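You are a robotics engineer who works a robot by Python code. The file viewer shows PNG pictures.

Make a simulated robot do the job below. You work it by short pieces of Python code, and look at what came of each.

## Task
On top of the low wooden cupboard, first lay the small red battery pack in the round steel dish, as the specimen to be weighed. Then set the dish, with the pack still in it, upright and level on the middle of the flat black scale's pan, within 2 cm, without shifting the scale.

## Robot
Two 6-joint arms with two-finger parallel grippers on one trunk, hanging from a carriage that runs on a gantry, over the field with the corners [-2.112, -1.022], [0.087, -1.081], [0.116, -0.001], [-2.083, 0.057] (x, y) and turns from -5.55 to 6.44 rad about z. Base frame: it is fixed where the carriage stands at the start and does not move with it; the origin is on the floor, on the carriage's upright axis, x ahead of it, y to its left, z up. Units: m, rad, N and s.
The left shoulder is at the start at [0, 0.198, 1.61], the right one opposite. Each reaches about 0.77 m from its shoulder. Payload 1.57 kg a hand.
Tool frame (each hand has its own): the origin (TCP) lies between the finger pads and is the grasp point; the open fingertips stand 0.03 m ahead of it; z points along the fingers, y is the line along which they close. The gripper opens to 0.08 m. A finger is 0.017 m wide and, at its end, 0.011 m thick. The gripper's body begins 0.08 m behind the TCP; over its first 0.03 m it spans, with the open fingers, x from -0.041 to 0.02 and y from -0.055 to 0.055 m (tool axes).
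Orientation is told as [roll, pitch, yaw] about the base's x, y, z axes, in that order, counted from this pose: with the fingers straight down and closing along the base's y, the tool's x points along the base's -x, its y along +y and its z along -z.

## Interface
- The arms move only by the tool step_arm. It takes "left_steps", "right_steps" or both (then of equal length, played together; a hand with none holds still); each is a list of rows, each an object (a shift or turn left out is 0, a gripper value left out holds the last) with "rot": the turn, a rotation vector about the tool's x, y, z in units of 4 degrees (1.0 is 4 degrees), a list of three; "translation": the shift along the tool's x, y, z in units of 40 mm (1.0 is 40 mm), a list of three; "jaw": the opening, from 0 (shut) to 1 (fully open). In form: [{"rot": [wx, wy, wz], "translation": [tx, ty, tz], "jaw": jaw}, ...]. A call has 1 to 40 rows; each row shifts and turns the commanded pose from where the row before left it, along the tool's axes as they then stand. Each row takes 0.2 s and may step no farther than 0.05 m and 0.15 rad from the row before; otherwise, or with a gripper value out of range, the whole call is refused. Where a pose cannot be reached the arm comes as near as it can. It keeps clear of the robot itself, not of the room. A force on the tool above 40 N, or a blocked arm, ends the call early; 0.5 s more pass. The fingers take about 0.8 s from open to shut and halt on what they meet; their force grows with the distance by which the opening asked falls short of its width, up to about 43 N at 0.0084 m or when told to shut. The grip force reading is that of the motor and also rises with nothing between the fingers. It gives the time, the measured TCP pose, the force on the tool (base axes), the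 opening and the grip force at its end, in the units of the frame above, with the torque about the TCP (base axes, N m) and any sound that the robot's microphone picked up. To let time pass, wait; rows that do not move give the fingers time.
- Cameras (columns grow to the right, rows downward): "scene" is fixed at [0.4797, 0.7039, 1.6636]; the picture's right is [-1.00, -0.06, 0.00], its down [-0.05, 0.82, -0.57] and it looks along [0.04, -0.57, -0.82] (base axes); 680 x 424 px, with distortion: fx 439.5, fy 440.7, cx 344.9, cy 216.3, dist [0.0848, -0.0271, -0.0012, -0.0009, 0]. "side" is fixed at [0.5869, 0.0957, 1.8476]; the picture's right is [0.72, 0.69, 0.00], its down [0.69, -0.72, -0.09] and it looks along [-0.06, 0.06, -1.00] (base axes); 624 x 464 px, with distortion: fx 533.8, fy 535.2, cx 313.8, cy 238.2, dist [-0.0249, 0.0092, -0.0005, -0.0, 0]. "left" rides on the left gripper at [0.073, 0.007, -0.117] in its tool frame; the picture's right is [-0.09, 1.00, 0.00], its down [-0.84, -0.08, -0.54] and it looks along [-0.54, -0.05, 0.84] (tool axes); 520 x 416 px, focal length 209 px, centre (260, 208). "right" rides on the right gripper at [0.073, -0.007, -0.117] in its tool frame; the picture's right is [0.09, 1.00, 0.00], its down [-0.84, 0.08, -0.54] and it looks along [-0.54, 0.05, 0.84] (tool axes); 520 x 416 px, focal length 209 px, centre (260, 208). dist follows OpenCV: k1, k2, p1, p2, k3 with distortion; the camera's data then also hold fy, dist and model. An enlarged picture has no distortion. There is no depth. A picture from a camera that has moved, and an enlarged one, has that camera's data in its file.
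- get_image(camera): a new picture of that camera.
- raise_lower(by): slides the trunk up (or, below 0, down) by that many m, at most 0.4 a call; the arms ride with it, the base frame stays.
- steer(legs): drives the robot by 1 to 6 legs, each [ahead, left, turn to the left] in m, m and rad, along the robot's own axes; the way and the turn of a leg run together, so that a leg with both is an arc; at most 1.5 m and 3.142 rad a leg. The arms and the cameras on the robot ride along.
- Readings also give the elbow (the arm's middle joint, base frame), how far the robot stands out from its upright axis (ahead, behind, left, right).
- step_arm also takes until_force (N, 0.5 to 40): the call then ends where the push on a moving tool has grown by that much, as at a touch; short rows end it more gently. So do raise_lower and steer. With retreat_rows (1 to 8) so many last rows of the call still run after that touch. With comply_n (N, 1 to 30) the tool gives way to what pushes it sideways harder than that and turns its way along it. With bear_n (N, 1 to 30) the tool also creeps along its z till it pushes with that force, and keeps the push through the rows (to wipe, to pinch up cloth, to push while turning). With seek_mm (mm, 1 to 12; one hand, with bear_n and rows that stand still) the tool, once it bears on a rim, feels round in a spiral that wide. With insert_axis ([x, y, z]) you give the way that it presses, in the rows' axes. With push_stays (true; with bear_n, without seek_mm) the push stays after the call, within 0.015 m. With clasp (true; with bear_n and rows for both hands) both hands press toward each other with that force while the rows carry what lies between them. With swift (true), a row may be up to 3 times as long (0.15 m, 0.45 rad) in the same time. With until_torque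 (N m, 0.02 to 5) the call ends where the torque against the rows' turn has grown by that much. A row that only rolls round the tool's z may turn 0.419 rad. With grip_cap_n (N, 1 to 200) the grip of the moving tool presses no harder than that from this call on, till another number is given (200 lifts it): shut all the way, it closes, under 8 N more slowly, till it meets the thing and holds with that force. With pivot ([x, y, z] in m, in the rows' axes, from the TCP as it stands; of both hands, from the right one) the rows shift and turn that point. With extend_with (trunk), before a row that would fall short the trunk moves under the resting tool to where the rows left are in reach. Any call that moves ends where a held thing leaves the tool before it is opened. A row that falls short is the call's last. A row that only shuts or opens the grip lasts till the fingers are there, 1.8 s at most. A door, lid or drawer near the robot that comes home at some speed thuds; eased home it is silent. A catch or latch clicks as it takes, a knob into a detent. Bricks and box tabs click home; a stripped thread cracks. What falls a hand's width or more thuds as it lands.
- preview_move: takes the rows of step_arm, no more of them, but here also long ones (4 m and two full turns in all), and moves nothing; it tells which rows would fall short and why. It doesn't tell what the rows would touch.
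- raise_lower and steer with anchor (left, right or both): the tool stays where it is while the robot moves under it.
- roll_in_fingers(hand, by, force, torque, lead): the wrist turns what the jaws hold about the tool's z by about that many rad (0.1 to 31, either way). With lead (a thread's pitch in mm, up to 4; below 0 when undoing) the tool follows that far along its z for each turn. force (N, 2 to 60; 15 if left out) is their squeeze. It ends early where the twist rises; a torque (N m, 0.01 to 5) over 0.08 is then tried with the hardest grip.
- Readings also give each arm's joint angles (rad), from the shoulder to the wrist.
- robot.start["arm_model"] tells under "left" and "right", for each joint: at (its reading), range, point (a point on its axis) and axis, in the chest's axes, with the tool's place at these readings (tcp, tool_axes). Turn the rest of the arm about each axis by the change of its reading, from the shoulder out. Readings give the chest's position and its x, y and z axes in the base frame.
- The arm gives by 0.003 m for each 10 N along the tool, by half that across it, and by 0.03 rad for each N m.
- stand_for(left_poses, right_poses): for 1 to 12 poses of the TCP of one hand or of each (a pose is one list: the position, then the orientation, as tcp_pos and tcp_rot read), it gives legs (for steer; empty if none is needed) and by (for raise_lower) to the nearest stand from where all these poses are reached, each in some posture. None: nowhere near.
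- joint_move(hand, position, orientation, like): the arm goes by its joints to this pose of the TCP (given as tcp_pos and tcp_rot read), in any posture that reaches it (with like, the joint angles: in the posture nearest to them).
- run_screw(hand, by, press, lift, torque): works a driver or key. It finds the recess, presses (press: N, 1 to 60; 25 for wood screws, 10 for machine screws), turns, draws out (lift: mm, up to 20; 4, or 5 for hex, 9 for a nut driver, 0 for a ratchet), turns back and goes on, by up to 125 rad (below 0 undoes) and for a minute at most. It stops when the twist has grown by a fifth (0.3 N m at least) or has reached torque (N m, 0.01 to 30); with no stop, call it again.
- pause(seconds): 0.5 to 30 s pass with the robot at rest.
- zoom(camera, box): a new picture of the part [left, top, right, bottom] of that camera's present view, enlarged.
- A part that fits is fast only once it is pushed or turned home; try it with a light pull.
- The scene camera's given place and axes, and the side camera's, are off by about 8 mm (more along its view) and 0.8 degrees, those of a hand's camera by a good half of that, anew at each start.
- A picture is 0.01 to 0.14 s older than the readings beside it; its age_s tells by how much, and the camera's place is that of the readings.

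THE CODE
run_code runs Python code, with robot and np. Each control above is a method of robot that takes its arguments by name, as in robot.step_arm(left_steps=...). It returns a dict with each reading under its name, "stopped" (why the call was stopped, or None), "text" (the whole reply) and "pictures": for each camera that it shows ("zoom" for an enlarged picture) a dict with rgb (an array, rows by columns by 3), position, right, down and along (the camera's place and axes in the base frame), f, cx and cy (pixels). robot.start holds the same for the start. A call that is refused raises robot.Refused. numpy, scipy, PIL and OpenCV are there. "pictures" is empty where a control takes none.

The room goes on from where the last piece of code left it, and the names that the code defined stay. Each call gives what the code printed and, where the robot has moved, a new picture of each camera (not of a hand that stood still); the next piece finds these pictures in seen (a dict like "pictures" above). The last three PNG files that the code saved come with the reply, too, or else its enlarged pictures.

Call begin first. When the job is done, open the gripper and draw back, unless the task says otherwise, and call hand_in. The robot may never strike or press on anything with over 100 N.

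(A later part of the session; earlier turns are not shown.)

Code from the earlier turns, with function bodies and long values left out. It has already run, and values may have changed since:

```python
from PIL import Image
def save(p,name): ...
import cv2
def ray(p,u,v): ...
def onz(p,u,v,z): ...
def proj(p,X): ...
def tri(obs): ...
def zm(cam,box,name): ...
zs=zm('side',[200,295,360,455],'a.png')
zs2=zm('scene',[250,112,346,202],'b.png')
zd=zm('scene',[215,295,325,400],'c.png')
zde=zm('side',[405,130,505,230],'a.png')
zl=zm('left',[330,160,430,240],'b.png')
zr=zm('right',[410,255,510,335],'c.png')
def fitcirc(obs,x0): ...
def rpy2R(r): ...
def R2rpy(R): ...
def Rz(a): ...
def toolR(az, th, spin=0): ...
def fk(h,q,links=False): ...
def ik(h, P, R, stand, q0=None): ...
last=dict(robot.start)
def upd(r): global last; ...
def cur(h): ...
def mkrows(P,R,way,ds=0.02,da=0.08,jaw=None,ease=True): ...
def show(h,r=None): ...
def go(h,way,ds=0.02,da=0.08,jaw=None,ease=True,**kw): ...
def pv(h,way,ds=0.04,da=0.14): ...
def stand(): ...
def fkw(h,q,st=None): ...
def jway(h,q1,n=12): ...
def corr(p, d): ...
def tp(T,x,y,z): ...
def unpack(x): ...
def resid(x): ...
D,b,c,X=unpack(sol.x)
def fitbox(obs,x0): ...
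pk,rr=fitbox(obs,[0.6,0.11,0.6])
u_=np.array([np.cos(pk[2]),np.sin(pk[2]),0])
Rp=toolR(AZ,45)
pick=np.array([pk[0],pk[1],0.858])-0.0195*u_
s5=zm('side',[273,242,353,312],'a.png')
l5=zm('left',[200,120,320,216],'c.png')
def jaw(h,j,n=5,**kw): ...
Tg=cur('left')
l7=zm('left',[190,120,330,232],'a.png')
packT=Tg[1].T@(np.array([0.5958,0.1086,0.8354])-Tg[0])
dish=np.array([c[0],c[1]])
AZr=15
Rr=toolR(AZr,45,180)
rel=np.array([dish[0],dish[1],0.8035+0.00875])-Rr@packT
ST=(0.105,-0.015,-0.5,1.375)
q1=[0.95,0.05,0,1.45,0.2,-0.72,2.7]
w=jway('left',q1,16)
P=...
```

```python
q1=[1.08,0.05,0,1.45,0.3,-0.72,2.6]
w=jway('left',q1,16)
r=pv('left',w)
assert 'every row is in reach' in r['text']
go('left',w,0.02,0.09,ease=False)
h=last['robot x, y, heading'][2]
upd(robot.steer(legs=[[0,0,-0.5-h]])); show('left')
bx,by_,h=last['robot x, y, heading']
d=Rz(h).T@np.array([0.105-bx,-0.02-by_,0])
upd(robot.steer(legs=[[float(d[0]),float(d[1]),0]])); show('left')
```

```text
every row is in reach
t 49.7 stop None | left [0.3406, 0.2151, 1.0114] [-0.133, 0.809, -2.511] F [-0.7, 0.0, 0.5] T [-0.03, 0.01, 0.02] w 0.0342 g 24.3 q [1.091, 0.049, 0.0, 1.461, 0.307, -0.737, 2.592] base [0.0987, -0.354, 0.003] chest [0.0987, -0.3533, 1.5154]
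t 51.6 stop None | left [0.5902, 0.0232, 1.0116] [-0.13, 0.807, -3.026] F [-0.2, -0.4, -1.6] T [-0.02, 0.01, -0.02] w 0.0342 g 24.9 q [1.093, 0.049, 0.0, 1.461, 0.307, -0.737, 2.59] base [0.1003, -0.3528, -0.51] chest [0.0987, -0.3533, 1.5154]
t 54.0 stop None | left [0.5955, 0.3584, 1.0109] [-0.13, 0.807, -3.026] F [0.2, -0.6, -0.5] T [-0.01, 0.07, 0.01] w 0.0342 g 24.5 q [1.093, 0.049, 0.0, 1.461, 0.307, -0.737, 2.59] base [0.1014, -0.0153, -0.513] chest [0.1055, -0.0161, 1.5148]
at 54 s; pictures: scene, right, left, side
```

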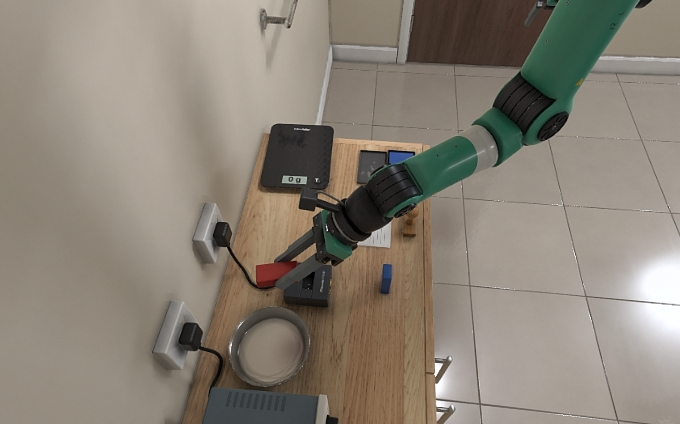

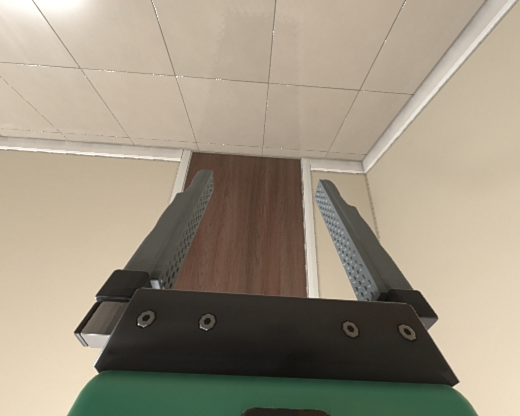

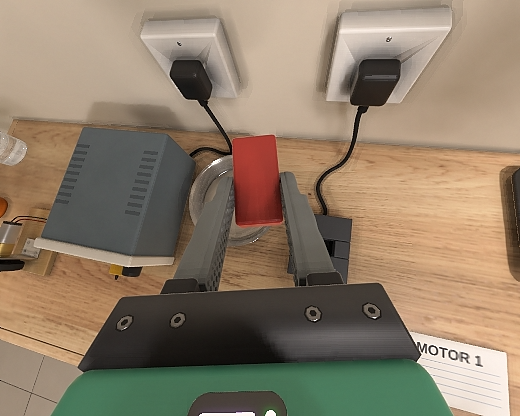

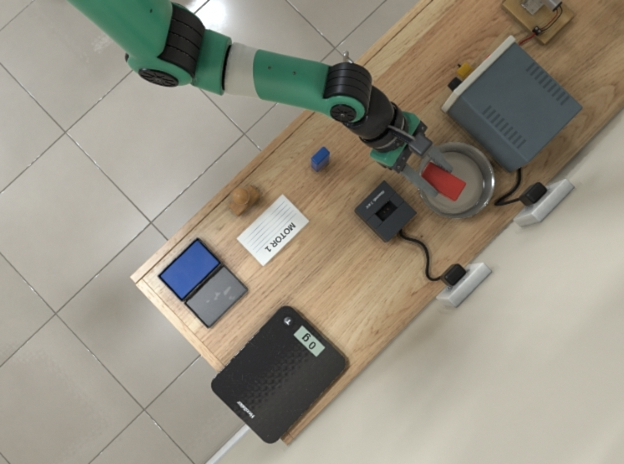

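```python
dz=stand()[3]-1.385
tgt=rel+[0,0,0.05+dz]
r=pv('left',[(tgt,Rr)])
assert 'every row is in reach' in r['text']
go('left',[(tgt,Rr)],0.012,0.05)
upd(robot.raise_lower(by=-dz,until_force=6)); show('left')
print(ik('left',rel-[0,0,0.004],Rr,stand(),last['left_joint angles']))
T8=cur('left')
l8=zm('left',[140,90,380,282],'a.png')
s8=zm('side',[400,125,510,235],'b.png')
c8=zm('scene',[215,280,335,400],'c.png')
```

```text
every row is in reach
t 56.1 stop None | left [0.6185, 0.4297, 1.0116] [-0.005, 0.79, -2.883] F [0.4, -0.3, 0.5] T [0.0, 0.03, 0.0] w 0.0342 g 25.0 q [1.236, 0.288, 0.0, 1.155, 0.469, -0.764, 2.452] base [0.1014, -0.0148, -0.513] chest [0.1055, -0.0156, 1.5148]
t 64.7 stop None | left [0.6182, 0.4284, 0.8823] [-0.005, 0.79, -2.881] F [0.4, -0.8, -1.3] T [0.02, 0.02, -0.01] w 0.0342 g 25.1 q [1.236, 0.288, 0.0, 1.15, 0.473, -0.759, 2.45] base [0.1014, -0.0148, -0.513] chest [0.1046, -0.0161, 1.3861]
(array([ 1.23,  0.43,  0.  ,  0.66,  0.76, -0.47,  2.11]), np.float64(0.0), np.float64(0.49))
at 65 s; pictures: scene, right, left, side, a.png, b.png, c.png
```

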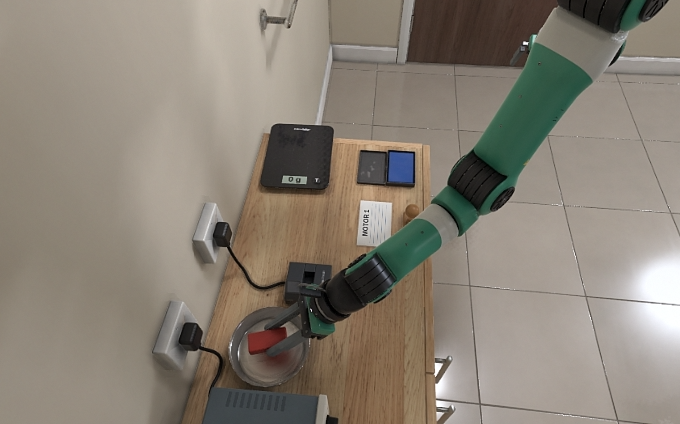

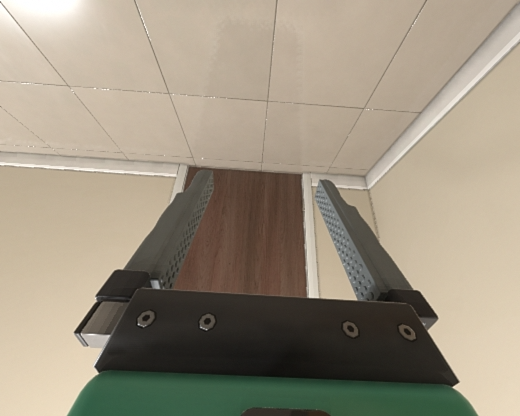

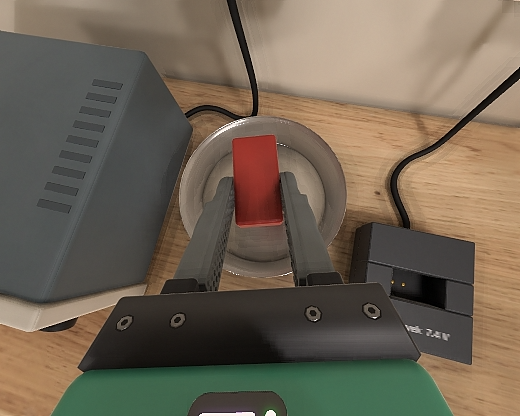

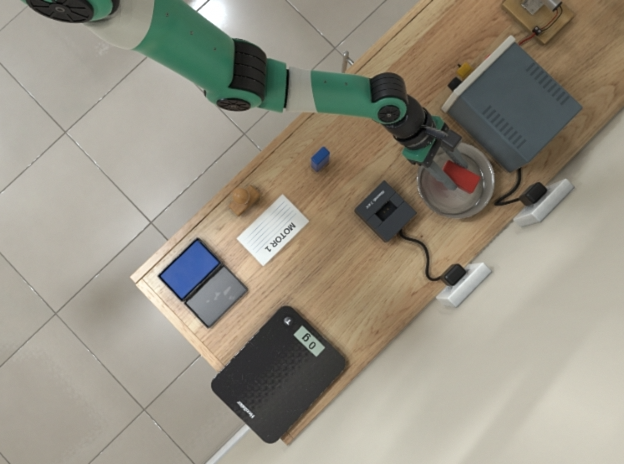

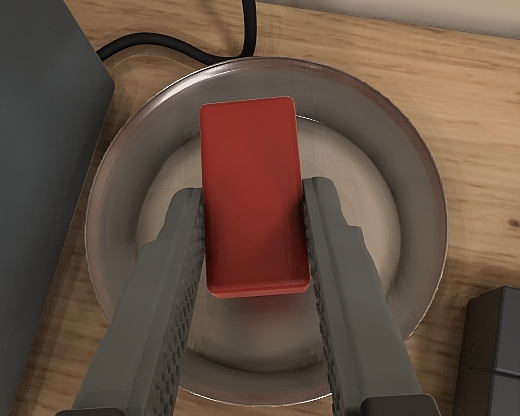

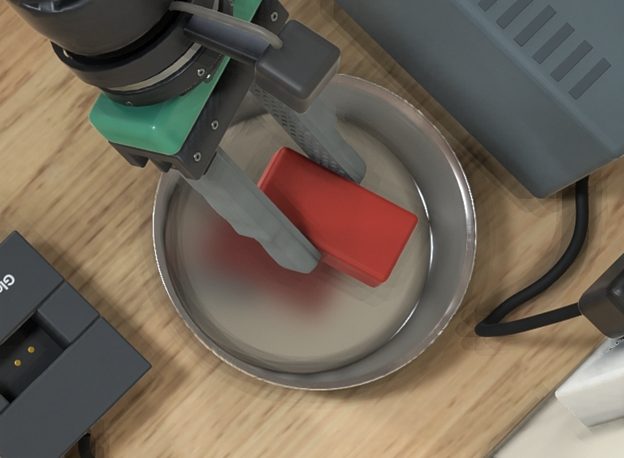

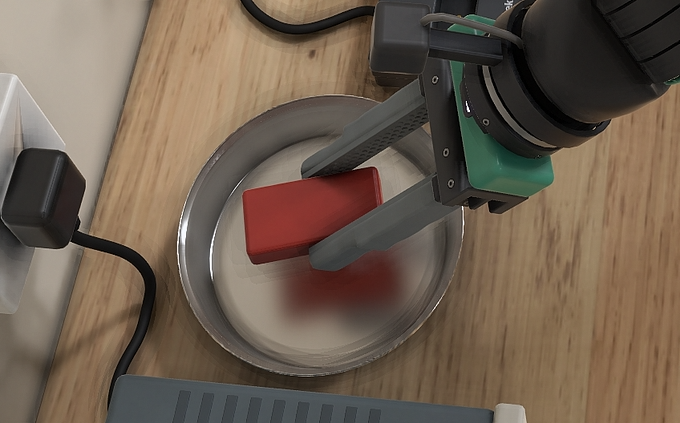

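```python
lc=corr(l8,D['left'])
print(fitcirc([(lc,[(85,232),(262,57),(449,222),(262,406)]),(corr(s8,D['side']),[(152,230),(477,235),(320,390),(345,75)]),(corr(c8,D['scene']),[(178,240),(330,95),(315,377),(464,225)])],c))
go('left',[(rel+[0,0,0.012],Rr)],0.005,0.05,until_force=3)
upd(robot.pause(seconds=0.5)); show('left')
go('left',[(rel-[0,0,0.006],Rr)],0.0012,0.05,ease=False,until_force=2.5)
upd(robot.pause(seconds=0.6)); show('left')
c9=zm('scene',[225,300,315,390],'c.png')
```

```text
(array([0.6395, 0.4335, 0.8395, 0.0749]), array([ 0.0003, -0.    , -0.0004, -0.0008,  0.0005, -0.0002, -0.0004, -0.0002,  0.0001,  0.0006,  0.0002,  0.0002]))
t 67.3 stop None | left [0.6178, 0.4278, 0.8425] [0.008, 0.782, -2.874] F [0.1, 0.0, -1.0] T [0.02, 0.03, 0.02] w 0.0342 g 24.7 q [1.237, 0.365, 0.0, 0.853, 0.613, -0.581, 2.274] base [0.1014, -0.0148, -0.513] chest [0.1046, -0.0161, 1.3861]
t 67.8 stop None | left [0.6179, 0.4278, 0.8425] [0.005, 0.782, -2.877] F [0.1, -0.2, -0.2] T [0.0, 0.04, 0.01] w 0.0342 g 25.7 q [1.237, 0.365, 0.0, 0.853, 0.613, -0.581, 2.274] base [0.1014, -0.0148, -0.513] chest [0.1046, -0.0161, 1.3861]
t 69.0 stop stopped in row 4 (left hand): the force on the tool changed by as much as was asked; the commanded pose now lies on the row's line, as far along as the tool got | left [0.6179, 0.4281, 0.8419] [0.005, 0.783, -2.875] F [1.0, 0.1, -0.8] T [0.0, 0.03, 0.01] w 0.0342 g 24.4 q [1.237, 0.37, 0.0, 0.841, 0.62, -0.574, 2.265] base [0.1015, -0.0148, -0.513] chest [0.1047, -0.016, 1.3861]
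t 69.6 stop None | left [0.618, 0.4274, 0.8413] [0.005, 0.783, -2.875] F [-0.4, 0.3, 0.5] T [-0.03, -0.03, 0.03] w 0.0342 g 24.9 q [1.234, 0.367, 0.0, 0.846, 0.616, -0.574, 2.271] base [0.1014, -0.0148, -0.513] chest [0.1046, -0.016, 1.3861]
at 70 s; pictures: scene, left, side, c.png
```

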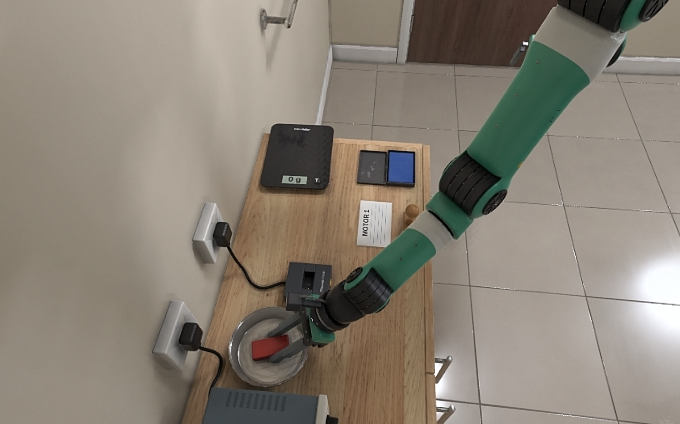

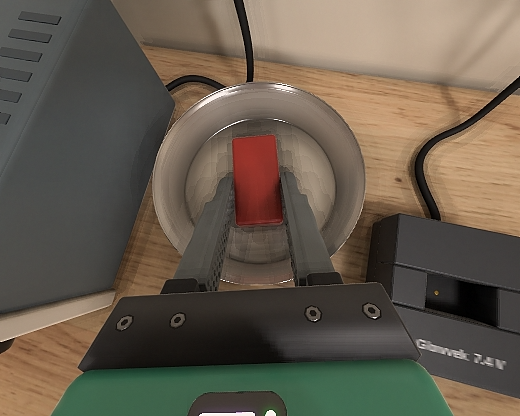

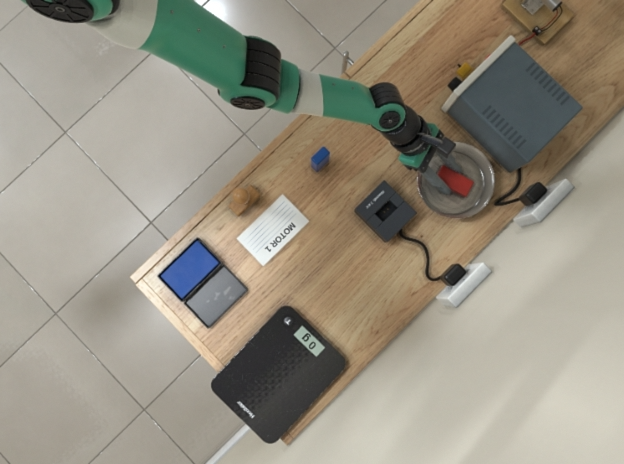

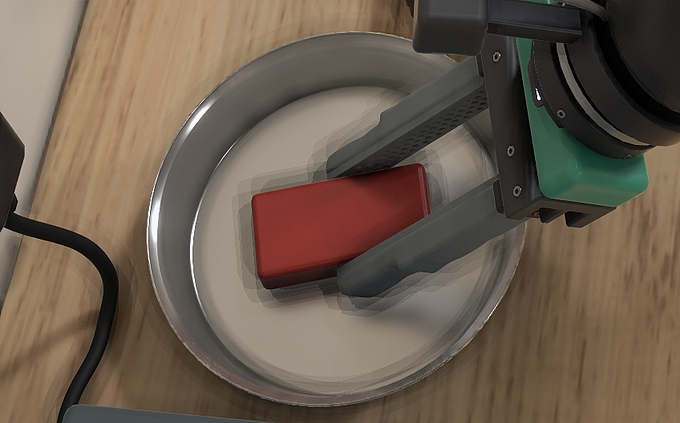

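```python
def meanF(s=1.0):
    upd(robot.pause(seconds=s)); return np.array(last['left_contact_force']),np.array(last['left_wrist_torque'])
F0,_=meanF(1.5); print(F0,_)
for k in range(8):
    rows=[{'translation':[float(x) for x in cur('left')[1].T@np.array([0,0,-0.001])/0.04]}]*2
    upd(robot.step_arm(left_steps=rows,until_force=6))
    st_=last['stopped']; F,T=meanF(0.8); print(last['left_tcp_pos'],F,T,st_)
    if F[2]>1.5 or st_: break
c9=zm('scene',[225,300,315,390],'c.png')
```

```text
[-0.1  0.3  0.1] [-0.01 -0.03 -0.01]
[0.619, 0.4284, 0.8421] [-0.5  0.2  0.1] [-0.01 -0.01  0.01] stopped in row 2 (left hand): the force on the tool changed by as much as was asked; the commanded pose now lies on the row's line, as far along as the tool got
at 73 s; pictures: scene, side, c.png
```

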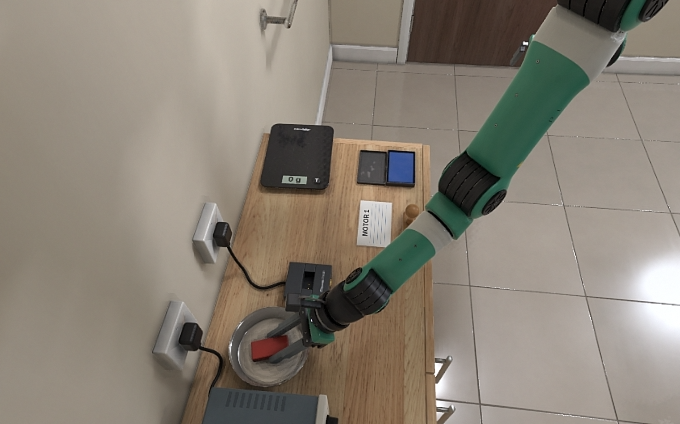

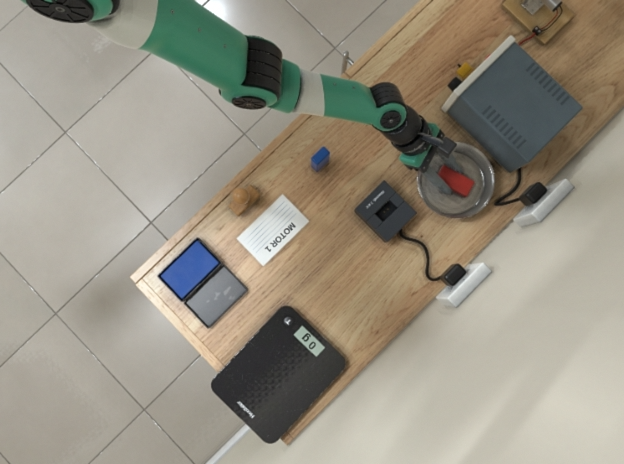

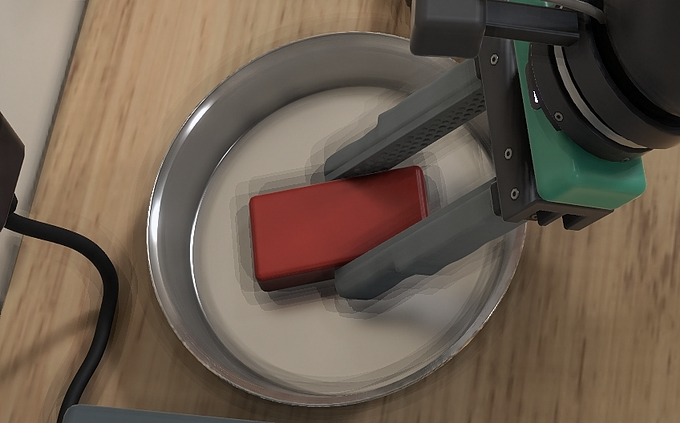

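```python
l9=zm('left',[140,70,380,300],'a.png')
s9=zm('side',[390,120,500,225],'b.png')
c9b=zm('scene',[270,280,350,360],'c.png')
print('floor',fitcirc([(corr(zde,D['side']),[(300,100),(444,240),(300,387),(152,240),(405,142),(400,345)]),(corr(zd,D['scene']),[(360,94),(212,232),(482,212),(260,133),(450,128)]),(lc,[(136,240),(401,235),(262,372),(310,118)])],[0.65,0.4,0.81,0.06]))
T9=cur('left')
print('pack centre',tp(T9,*packT))
print('pack top corners',tri([(corr(c9,D['scene']),251,196),(corr(l9,D['left']),*proj(l9,onz(corr(l7,D['left']),318,53,0.85)))]))
for x,y,z in [(-.041,0.055,-.08),(-.041,-.055,-.08),(-.0085,.017,.03),(.0085,.017,.03),(-.0085,.02,-.03)]: print((x,y,z),tp(T9,x,y,z))
```

```text
floor (array([0.639 , 0.4335, 0.8132, 0.0629]), array([-0.0009, -0.0002,  0.0003,  0.0001,  0.0012, -0.001 , -0.0003,  0.0007,  0.0006,  0.0003,  0.0013, -0.0006, -0.0011, -0.0007,  0.0002]))
pack centre [0.6394 0.4332 0.8238]
pack top corners (array([0.6153, 0.4944, 1.0173]), [0.0176, 0.0176])
(-0.041, 0.055, -0.08) [0.5508 0.3531 0.8702]
(-0.041, -0.055, -0.08) [0.5222 0.4593 0.8699]
(-0.0085, 0.017, 0.03) [0.638  0.4158 0.8149]
(0.0085, 0.017, 0.03) [0.6497 0.419  0.8268]
(-0.0085, 0.02, -0.03) [0.598  0.4021 0.8575]
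at 73 s; pictures: a.png, b.png, c.png
```

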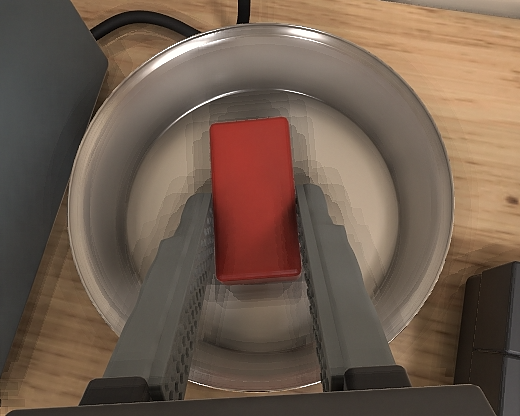

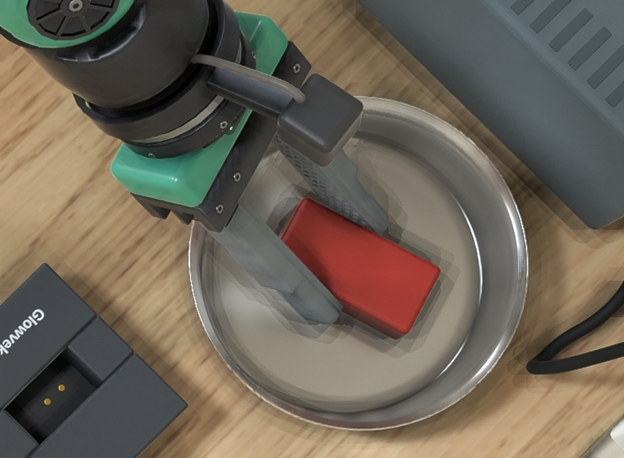

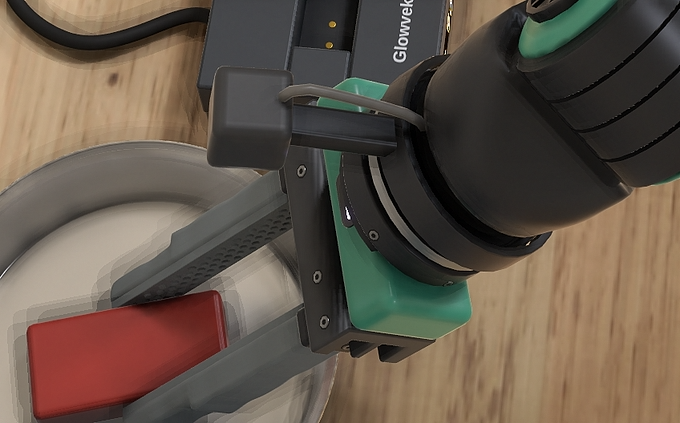

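```python
upd(robot.step_arm(left_steps=[{'jaw':j} for j in (0.45,0.5,0.55,0.62,0.62,0.62)])); show('left'); print([l for l in last['text'].split('\n') if 'sound' in l or 'hear' in l])
P,R=cur('left')
go('left',[(P+[0,0,0.025]-0.01*R[:,2],R)],0.006,0.05,until_force=6)
upd(robot.raise_lower(by=0.09)); show('left')
l10=zm('left',[170,120,350,264],'a.png')
c10=zm('scene',[215,295,325,400],'c.png')
```

```text
t 74.7 stop None | left [0.6188, 0.4284, 0.8421] [0.004, 0.781, -2.875] F [-0.8, -0.6, 0.6] T [0.03, 0.0, -0.04] w 0.0498 g 0.1 q [1.236, 0.372, 0.0, 0.836, 0.623, -0.572, 2.262] base [0.1014, -0.0148, -0.513] chest [0.1046, -0.0161, 1.3861]
[]
t 77.0 stop None | left [0.6104, 0.427, 0.873] [0.008, 0.781, -2.875] F [-0.4, -0.4, -0.2] T [-0.03, 0.06, 0.0] w 0.0498 g 0.0 q [1.244, 0.279, 0.0, 1.129, 0.492, -0.747, 2.424] base [0.1014, -0.0148, -0.513] chest [0.1046, -0.0161, 1.3861]
t 78.8 stop None | left [0.611, 0.4268, 0.9632] [0.008, 0.781, -2.875] F [-0.7, 0.6, 0.6] T [0.0, 0.0, -0.02] w 0.0498 g 0.1 q [1.244, 0.279, 0.0, 1.129, 0.494, -0.747, 2.423] base [0.1014, -0.0148, -0.513] chest [0.106, -0.0154, 1.476]
at 79 s; pictures: scene, right, left, side, a.png, c.png
```

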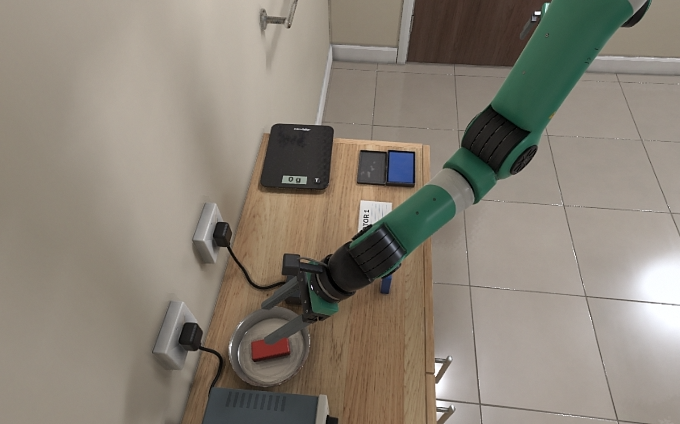

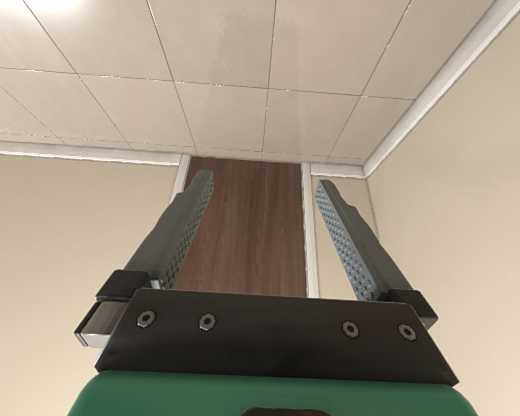

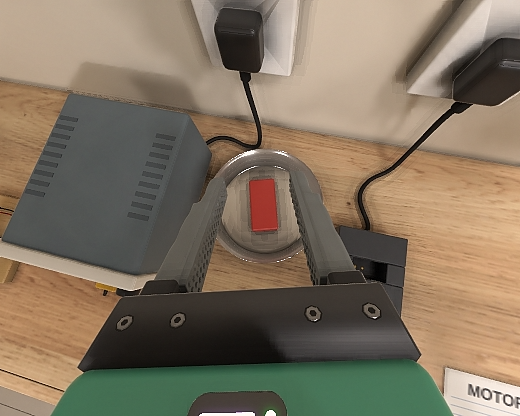

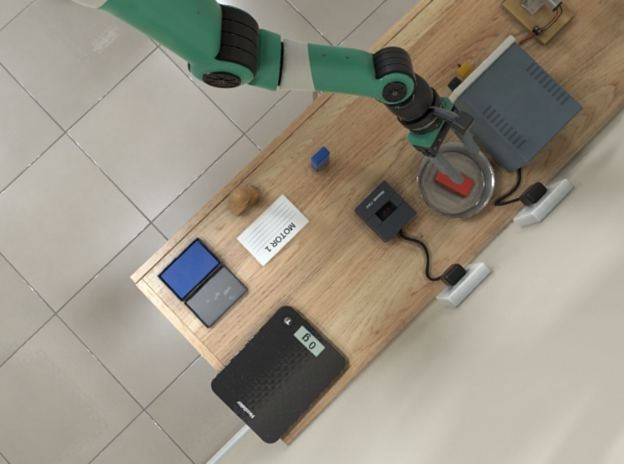

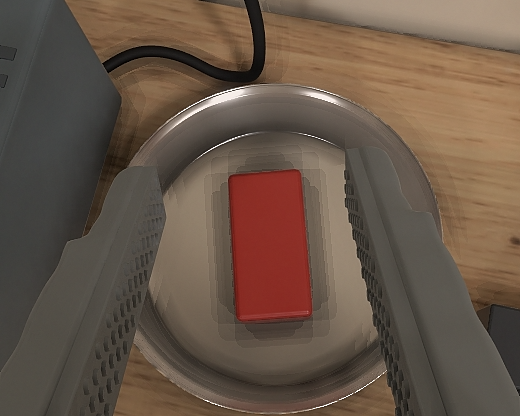

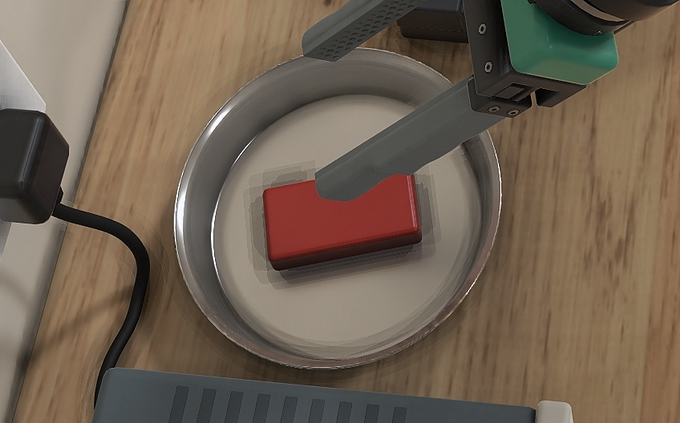

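```python
dish=np.array([0.6393,0.4335])
for k,p,uvs in [('right',zr,[(250,73),(320,84),(150,96),(100,120)]),('left',zl,[(230,86),(300,93),(150,106),(90,138)])]:
    print(k,[round(float(np.linalg.norm(onz(corr(p,D[k]),u,v,0.8017)[:2]-dish)),4) for u,v in uvs])
Ls=corr(seen['left'],D['left']); Ss=corr(seen['side'],D['side']); Cs=corr(seen['scene'],D['scene'])
print('psu top back -y',tri([(Ls,184,105),(Ss,513,170),(Cs,210,389)]))
print('psu top front -y',tri([(Ls,141,293),(Ss,442,109),(Cs,325,395)]))
print('plug',tri([(Ls,239,38),(Ss,535,191),(Cs,190,335)]))
for (u,v) in [(354,209),(385,180),(417,213),(388,241)]: print('charger',onz(Ss,u,v,0.838))
for (u,v) in [(311,37),(120,241),(120,275),(268,417),(304,417),(495,212),(494,178),(345,36)]: print(onz(corr(zs,D['side']),u,v,0.8184))
for (u,v) in [(484,335),(508,90),(480,63),(243,55),(213,75),(161,320),(185,350),(455,360)]: print('sc',onz(corr(zs2,D['scene']),u,v,0.8184))
Image.fromarray(np.asarray(zr['rgb']).astype('uint8')).resize((1040,832),Image.LANCZOS).save('a.png')
```

```text
right [0.0549, 0.0615, 0.0496, 0.0501]
left [0.0534, 0.0584, 0.0489, 0.0476]
psu top back -y (array([0.7083, 0.5215, 0.9018]), [0.0151, 0.0229, 0.0099])
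psu top front -y (array([0.5236, 0.5193, 0.8815]), [0.0149, 0.0181, 0.0054])
plug (array([0.7413, 0.4685, 0.9688]), [0.0015, 0.0015, 0.0017])
charger [0.5376 0.2563 0.838 ]
charger [0.5415 0.3385 0.838 ]
charger [0.6294 0.335  0.838 ]
charger [0.6265 0.2573 0.838 ]
[0.5667 0.0216 0.8184]
[ 0.5702 -0.1628  0.8184]
[ 0.5859 -0.1784  0.8184]
[ 0.7206 -0.1749  0.8184]
[ 0.7375 -0.1584  0.8184]
[0.7357 0.0247 0.8184]
[0.7197 0.0403 0.8184]
[0.5827 0.0381 0.8184]
sc [0.5667 0.0223 0.8184]
sc [ 0.5691 -0.1566  0.8184]
sc [ 0.5869 -0.1772  0.8184]
sc [ 0.7235 -0.1745  0.8184]
sc [ 0.7381 -0.1572  0.8184]
sc [0.7356 0.0237 0.8184]
sc [0.7197 0.0427 0.8184]
sc [0.5801 0.0398 0.8184]
at 79 s; pictures: a.png
```

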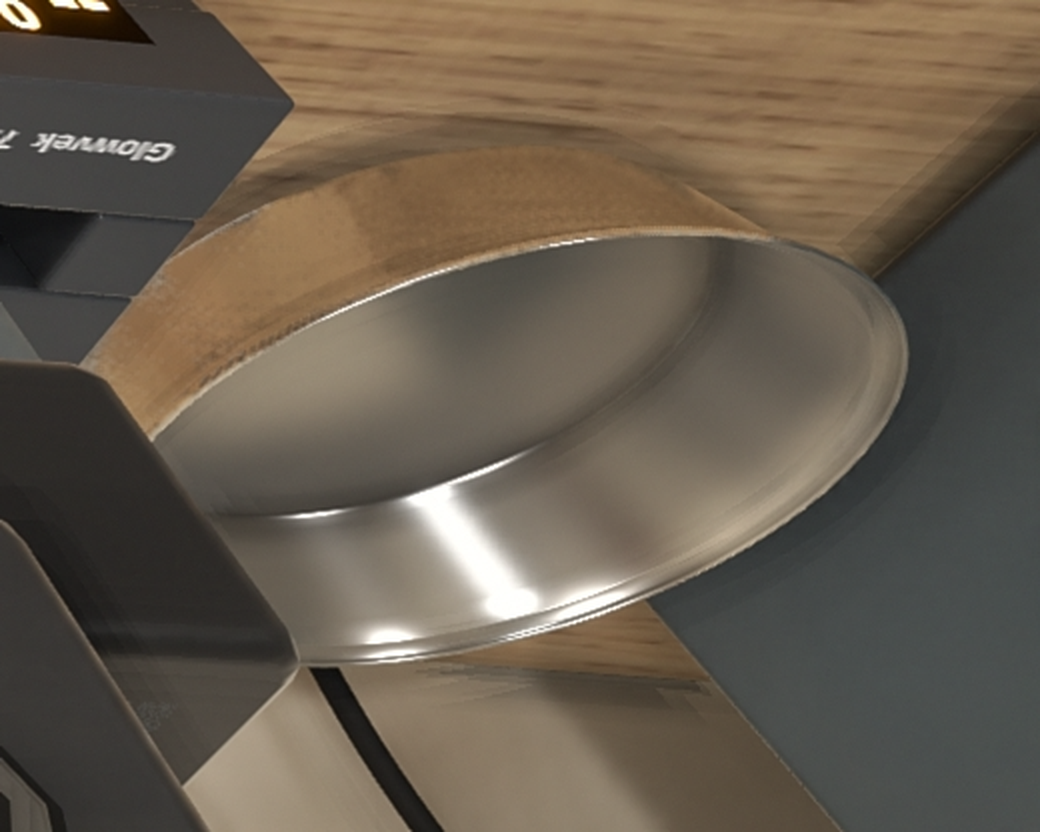

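```python
AZd=30; TH=20; ud=np.array([np.cos(np.radians(AZd)),np.sin(np.radians(AZd)),0])
Rd=toolR(AZd,TH,-90)
pin=np.r_[dish,0.8447]-0.0754*ud; print(pin,Rd)
st=stand()
for cz in (1.41,1.42,1.43,1.44,1.45):
    print(cz,[ik('left',pin-d*Rd[:,2],Rd,(st[0],st[1],st[2],cz),[1,.5,0,.6,0,-.8,1.5]) for d in (-0.004,0.02,0.04)])
```

```text
[0.574  0.3958 0.8447] [[ 0.5    -0.8138  0.2962]
 [-0.866  -0.4698  0.171 ]
 [-0.     -0.342  -0.9397]]
1.41 [(array([ 1.09,  0.39,  0.  ,  0.93,  0.02, -0.96,  1.5 ]), np.float64(0.0025), np.float64(0.0)), (array([ 1.09,  0.31,  0.  ,  1.07,  0.02, -0.96,  1.51]), np.float64(0.0218), np.float64(0.0)), (array([ 1.09,  0.22,  0.  ,  1.22,  0.02, -0.96,  1.51]), np.float64(0.0358), np.float64(0.0))]
1.42 [(array([ 1.09,  0.4 ,  0.  ,  0.86,  0.02, -0.92,  1.5 ]), np.float64(0.0), np.float64(0.04)), (array([ 1.09,  0.33,  0.  ,  1.03,  0.02, -0.96,  1.5 ]), np.float64(0.0148), np.float64(0.0)), (array([ 1.09,  0.25,  0.  ,  1.17,  0.02, -0.96,  1.51]), np.float64(0.0295), np.float64(0.0))]
1.43 [(array([ 1.09,  0.43,  0.  ,  0.77,  0.03, -0.85,  1.5 ]), np.float64(0.0), np.float64(0.11)), (array([ 1.09,  0.34,  0.  ,  0.99,  0.02, -0.96,  1.5 ]), np.float64(0.0075), np.float64(0.0)), (array([ 1.09,  0.27,  0.  ,  1.11,  0.02, -0.96,  1.5 ]), np.float64(0.0229), np.float64(0.0))]
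1.44 [(array([ 1.09,  0.47,  0.  ,  0.65,  0.03, -0.77,  1.5 ]), np.float64(0.0), np.float64(0.19)), (array([ 1.09,  0.36,  0.  ,  0.95,  0.02, -0.96,  1.5 ]), np.float64(0.0001), np.float64(0.0)), (array([ 1.09,  0.29,  0.  ,  1.07,  0.02, -0.96,  1.5 ]), np.float64(0.0161), np.float64(0.0))]
1.45 [(array([ 1.09,  0.54,  0.  ,  0.46,  0.03, -0.65,  1.49]), np.float64(0.0), np.float64(0.31)), (array([ 1.09,  0.38,  0.  ,  0.87,  0.03, -0.9 ,  1.5 ]), np.float64(0.0), np.float64(0.06)), (array([ 1.1 ,  0.31,  0.  ,  1.02,  0.02, -0.96,  1.5 ]), np.float64(0.009), np.float64(0.0))]
at 79 s; pictures: none, as the robot has not moved
```

```python
upd(robot.raise_lower(by=0.055)); show('left')
st=stand(); dz=st[3]-1.443
tgt=pin-0.015*Rd[:,2]+[0,0,dz]
q,e,m=ik('left',tgt,Rd,st,[1,.5,0,.6,0,-.8,1.5]); print(q,e,m)
w=jway('left',q,8); w[-1]=(tgt,Rd)
for P,R in w: print(P)
r=pv('left',w)
assert 'every row is in reach' in r['text']
go('left',w,0.015,0.08,jaw=0.3,ease=False)
go('left',[(tgt,Rd)],0.01,0.05)
upd(robot.raise_lower(by=-(dz-0.03))); show('left')
T11=cur('left')
l11=zm('left',[160,100,400,292],'a.png')
s11=zm('side',[390,120,500,225],'b.png')
c11=zm('scene',[235,290,345,385],'c.png')
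```

```text
t 80.0 stop None | left [0.6112, 0.4266, 1.0177] [0.005, 0.782, -2.875] F [-0.4, 0.5, -0.3] T [-0.01, -0.01, 0.0] w 0.0498 g 0.0 q [1.244, 0.279, 0.0, 1.126, 0.496, -0.744, 2.421] base [0.1015, -0.0148, -0.513] chest [0.1042, -0.0156, 1.531]
[ 1.09  0.39  0.    0.86  0.02 -0.9   1.5 ] 0.0 0.06
[0.6072 0.421  1.0061]
[0.6034 0.4154 0.9951]
[0.599  0.4103 0.9848]
[0.594  0.4058 0.9754]
[0.5884 0.4017 0.9668]
[0.5824 0.3983 0.9591]
[0.576  0.3954 0.9523]
[0.5696 0.3932 0.9468]
every row is in reach
t 85.2 stop None | left [0.5703, 0.3918, 0.9485] [-0.349, 0.0, 2.092] F [-0.2, 1.1, 0.1] T [0.0, 0.01, 0.04] w 0.0243 g 0.1 q [1.094, 0.386, 0.0, 0.878, 0.026, -0.915, 1.497] base [0.1014, -0.0148, -0.513] chest [0.1042, -0.0156, 1.5306]
t 85.7 stop None | left [0.57, 0.3946, 0.9458] [-0.35, -0.001, 2.092] F [0.0, -0.1, 0.8] T [-0.04, -0.01, -0.05] w 0.0243 g 0.0 q [1.101, 0.391, 0.0, 0.859, 0.03, -0.901, 1.491] base [0.1014, -0.0148, -0.513] chest [0.1041, -0.0156, 1.5306]
t 86.9 stop None | left [0.569, 0.3934, 0.889] [-0.35, -0.001, 2.092] F [-0.4, -0.1, 0.4] T [-0.02, -0.01, 0.0] w 0.0243 g 0.0 q [1.101, 0.393, 0.0, 0.857, 0.03, -0.901, 1.491] base [0.1014, -0.0148, -0.513] chest [0.1051, -0.0169, 1.4727]
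at 87 s; pictures: scene, left, side, a.png, b.png, c.png
```

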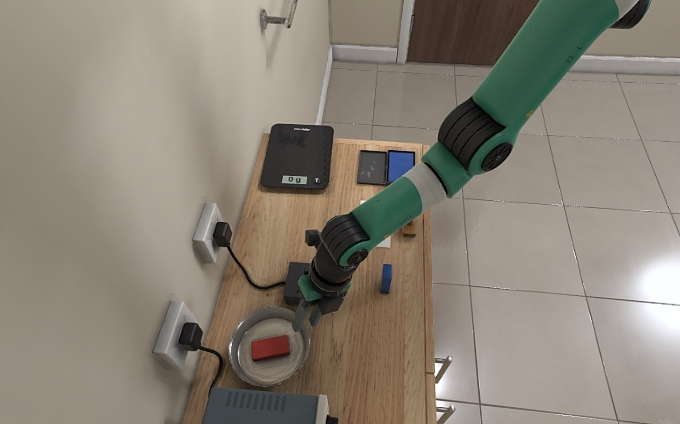

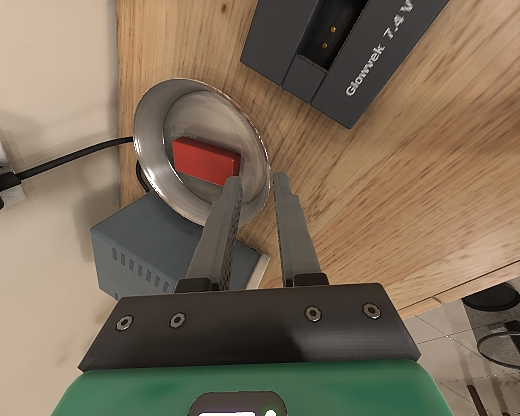

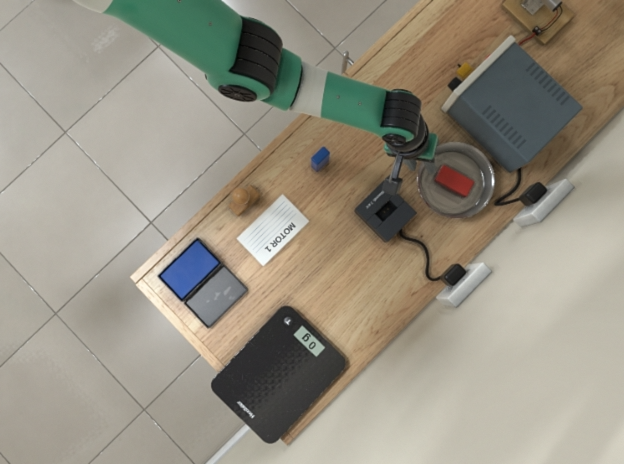

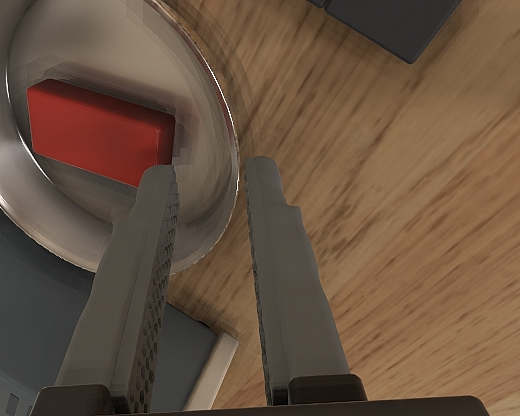

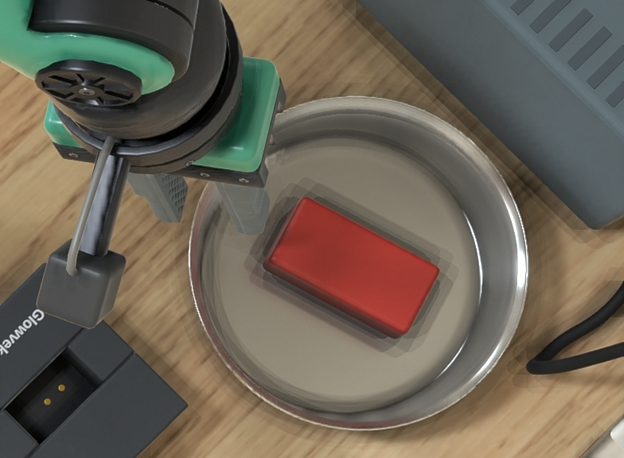

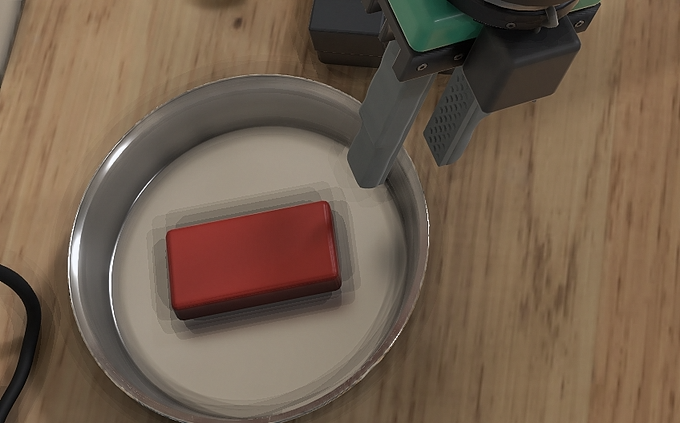

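```python
upd(robot.raise_lower(by=-0.03,until_force=5)); show('left')
if not last['stopped']:
    go('left',[(pin,Rd)],0.003,0.05,until_force=4)
T12=cur('left')
l12=zm('left',[180,120,340,248],'a.png')
c12=zm('scene',[270,300,340,360],'c.png')
lc=corr(l12,D['left'])
im=np.asarray(l12['rgb']).astype('uint8').copy()
for r_,z_ in [(0.0749,0.8395),(0.0629,0.8132)]:
    for a in np.linspace(0,2*np.pi,120):
        u,v=proj(lc,[dish[0]+r_*np.cos(a),dish[1]+r_*np.sin(a),z_]); cv2.circle(im,(int(u),int(v)),1,(0,255,0),-1)
Image.fromarray(im).resize((1040,832),Image.LANCZOS).save('b.png')
```

```text
t 89.4 stop None | left [0.5685, 0.3946, 0.8584] [-0.35, -0.001, 2.092] F [0.5, 0.8, -0.4] T [0.02, 0.01, 0.01] w 0.0243 g 0.0 q [1.101, 0.393, 0.0, 0.852, 0.03, -0.897, 1.491] base [0.1014, -0.0148, -0.513] chest [0.1048, -0.0169, 1.4442]
t 91.2 stop None | left [0.5746, 0.3948, 0.8437] [-0.35, -0.001, 2.091] F [0.0, -0.1, -0.6] T [0.01, 0.02, 0.0] w 0.0243 g 0.1 q [1.094, 0.473, 0.0, 0.639, 0.03, -0.764, 1.494] base [0.1014, -0.0148, -0.513] chest [0.1049, -0.0169, 1.4442]
at 91 s; pictures: scene, right, left, side, a.png, c.png, b.png
```

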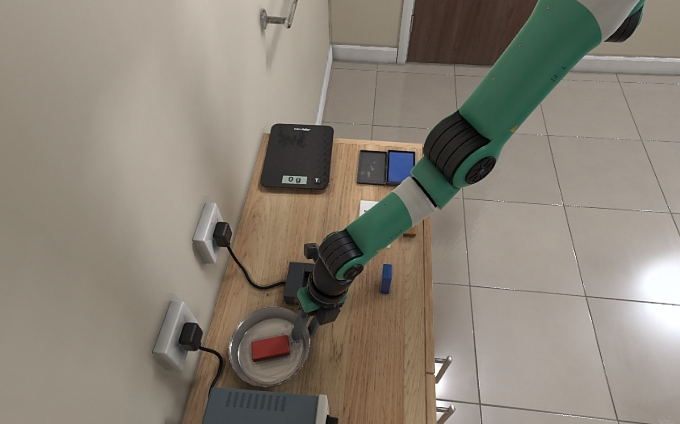

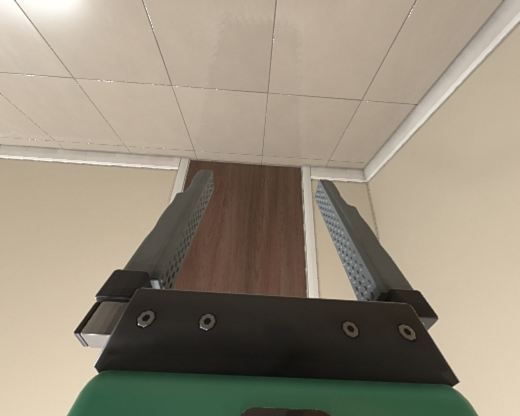

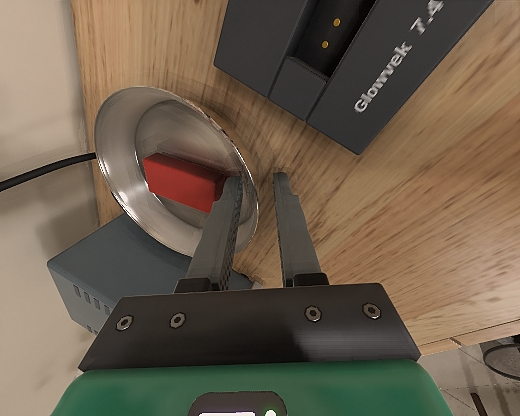

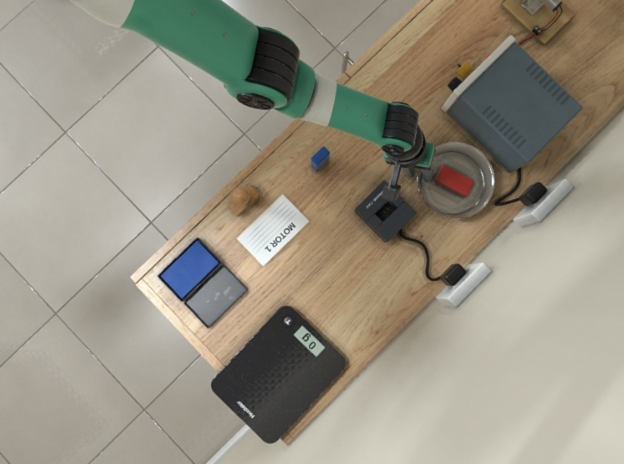

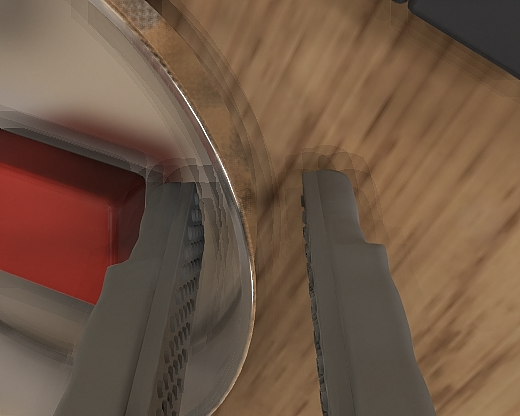

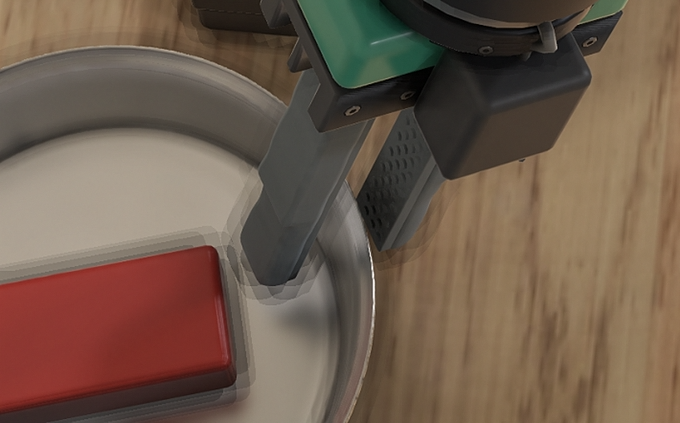

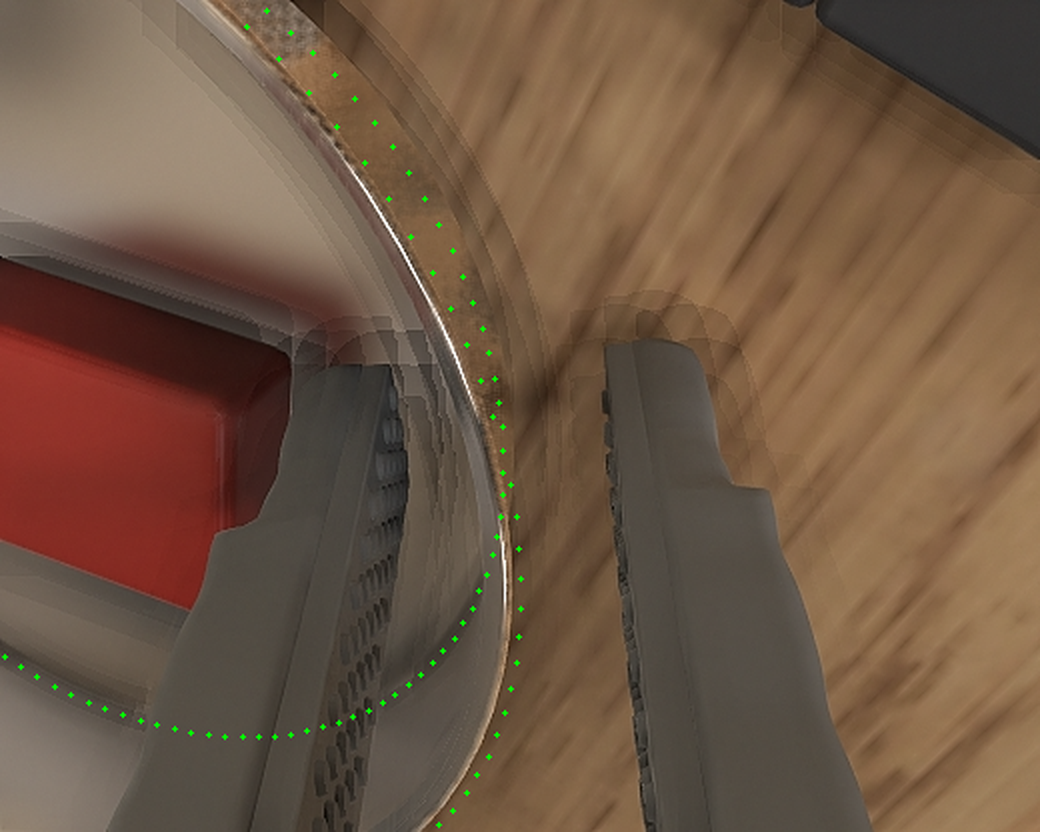

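```python
Fe,Te=meanF(1.5); print('empty',Fe,Te)
upd(robot.step_arm(left_steps=[{'jaw':j} for j in (0.24,0.18,0.12,0.06,0.0,0.0,0.0)],grip_cap_n=200)); show('left')
print(meanF(1.0))
Tgd=cur('left')
l13=zm('left',[80,70,300,270],'a.png')
c13=zm('scene',[215,295,325,400],'b.png')
if last['left_gripper_force']>10 and last['left_width']<0.012:
    upd(robot.raise_lower(by=0.015,until_force=20)); show('left')
    print(meanF(2.0)); show('left')
    l14=zm('left',[80,70,300,270],'c.png')
```

```text
empty [-0.4 -0.3  0.1] [-0.01  0.   -0.04]
t 94.8 stop None | left [0.5751, 0.3963, 0.8451] [-0.35, 0.004, 2.096] F [0.4, 0.7, 2.3] T [-0.11, -0.08, 0.07] w 0.0038 g 42.6 q [1.096, 0.475, 0.0, 0.637, 0.035, -0.761, 1.494] base [0.1014, -0.0148, -0.513] chest [0.1051, -0.0167, 1.4443]
(array([0.3, 1.6, 2.5]), array([-0.09, -0.09,  0.05]))
t 97.7 stop None | left [0.5724, 0.3949, 0.8592] [-0.349, -0.001, 2.094] F [0.0, 0.2, -2.9] T [-0.11, 0.29, -0.02] w 0.0038 g 42.7 q [1.096, 0.459, 0.0, 0.668, 0.028, -0.778, 1.497] base [0.1014, -0.0148, -0.513] chest [0.1046, -0.0161, 1.4587]
(array([ 0. , -0.2, -3.5]), array([-0.11,  0.28, -0.01]))
t 99.7 stop None | left [0.5727, 0.3951, 0.8595] [-0.349, -0.001, 2.094] F [0.0, -0.2, -3.5] T [-0.11, 0.28, -0.01] w 0.0038 g 43.0 q [1.096, 0.459, 0.0, 0.668, 0.028, -0.778, 1.497] base [0.1014, -0.0148, -0.513] chest [0.1046, -0.0161, 1.4587]
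at 100 s; pictures: scene, right, left, side, a.png, b.png, c.png
```

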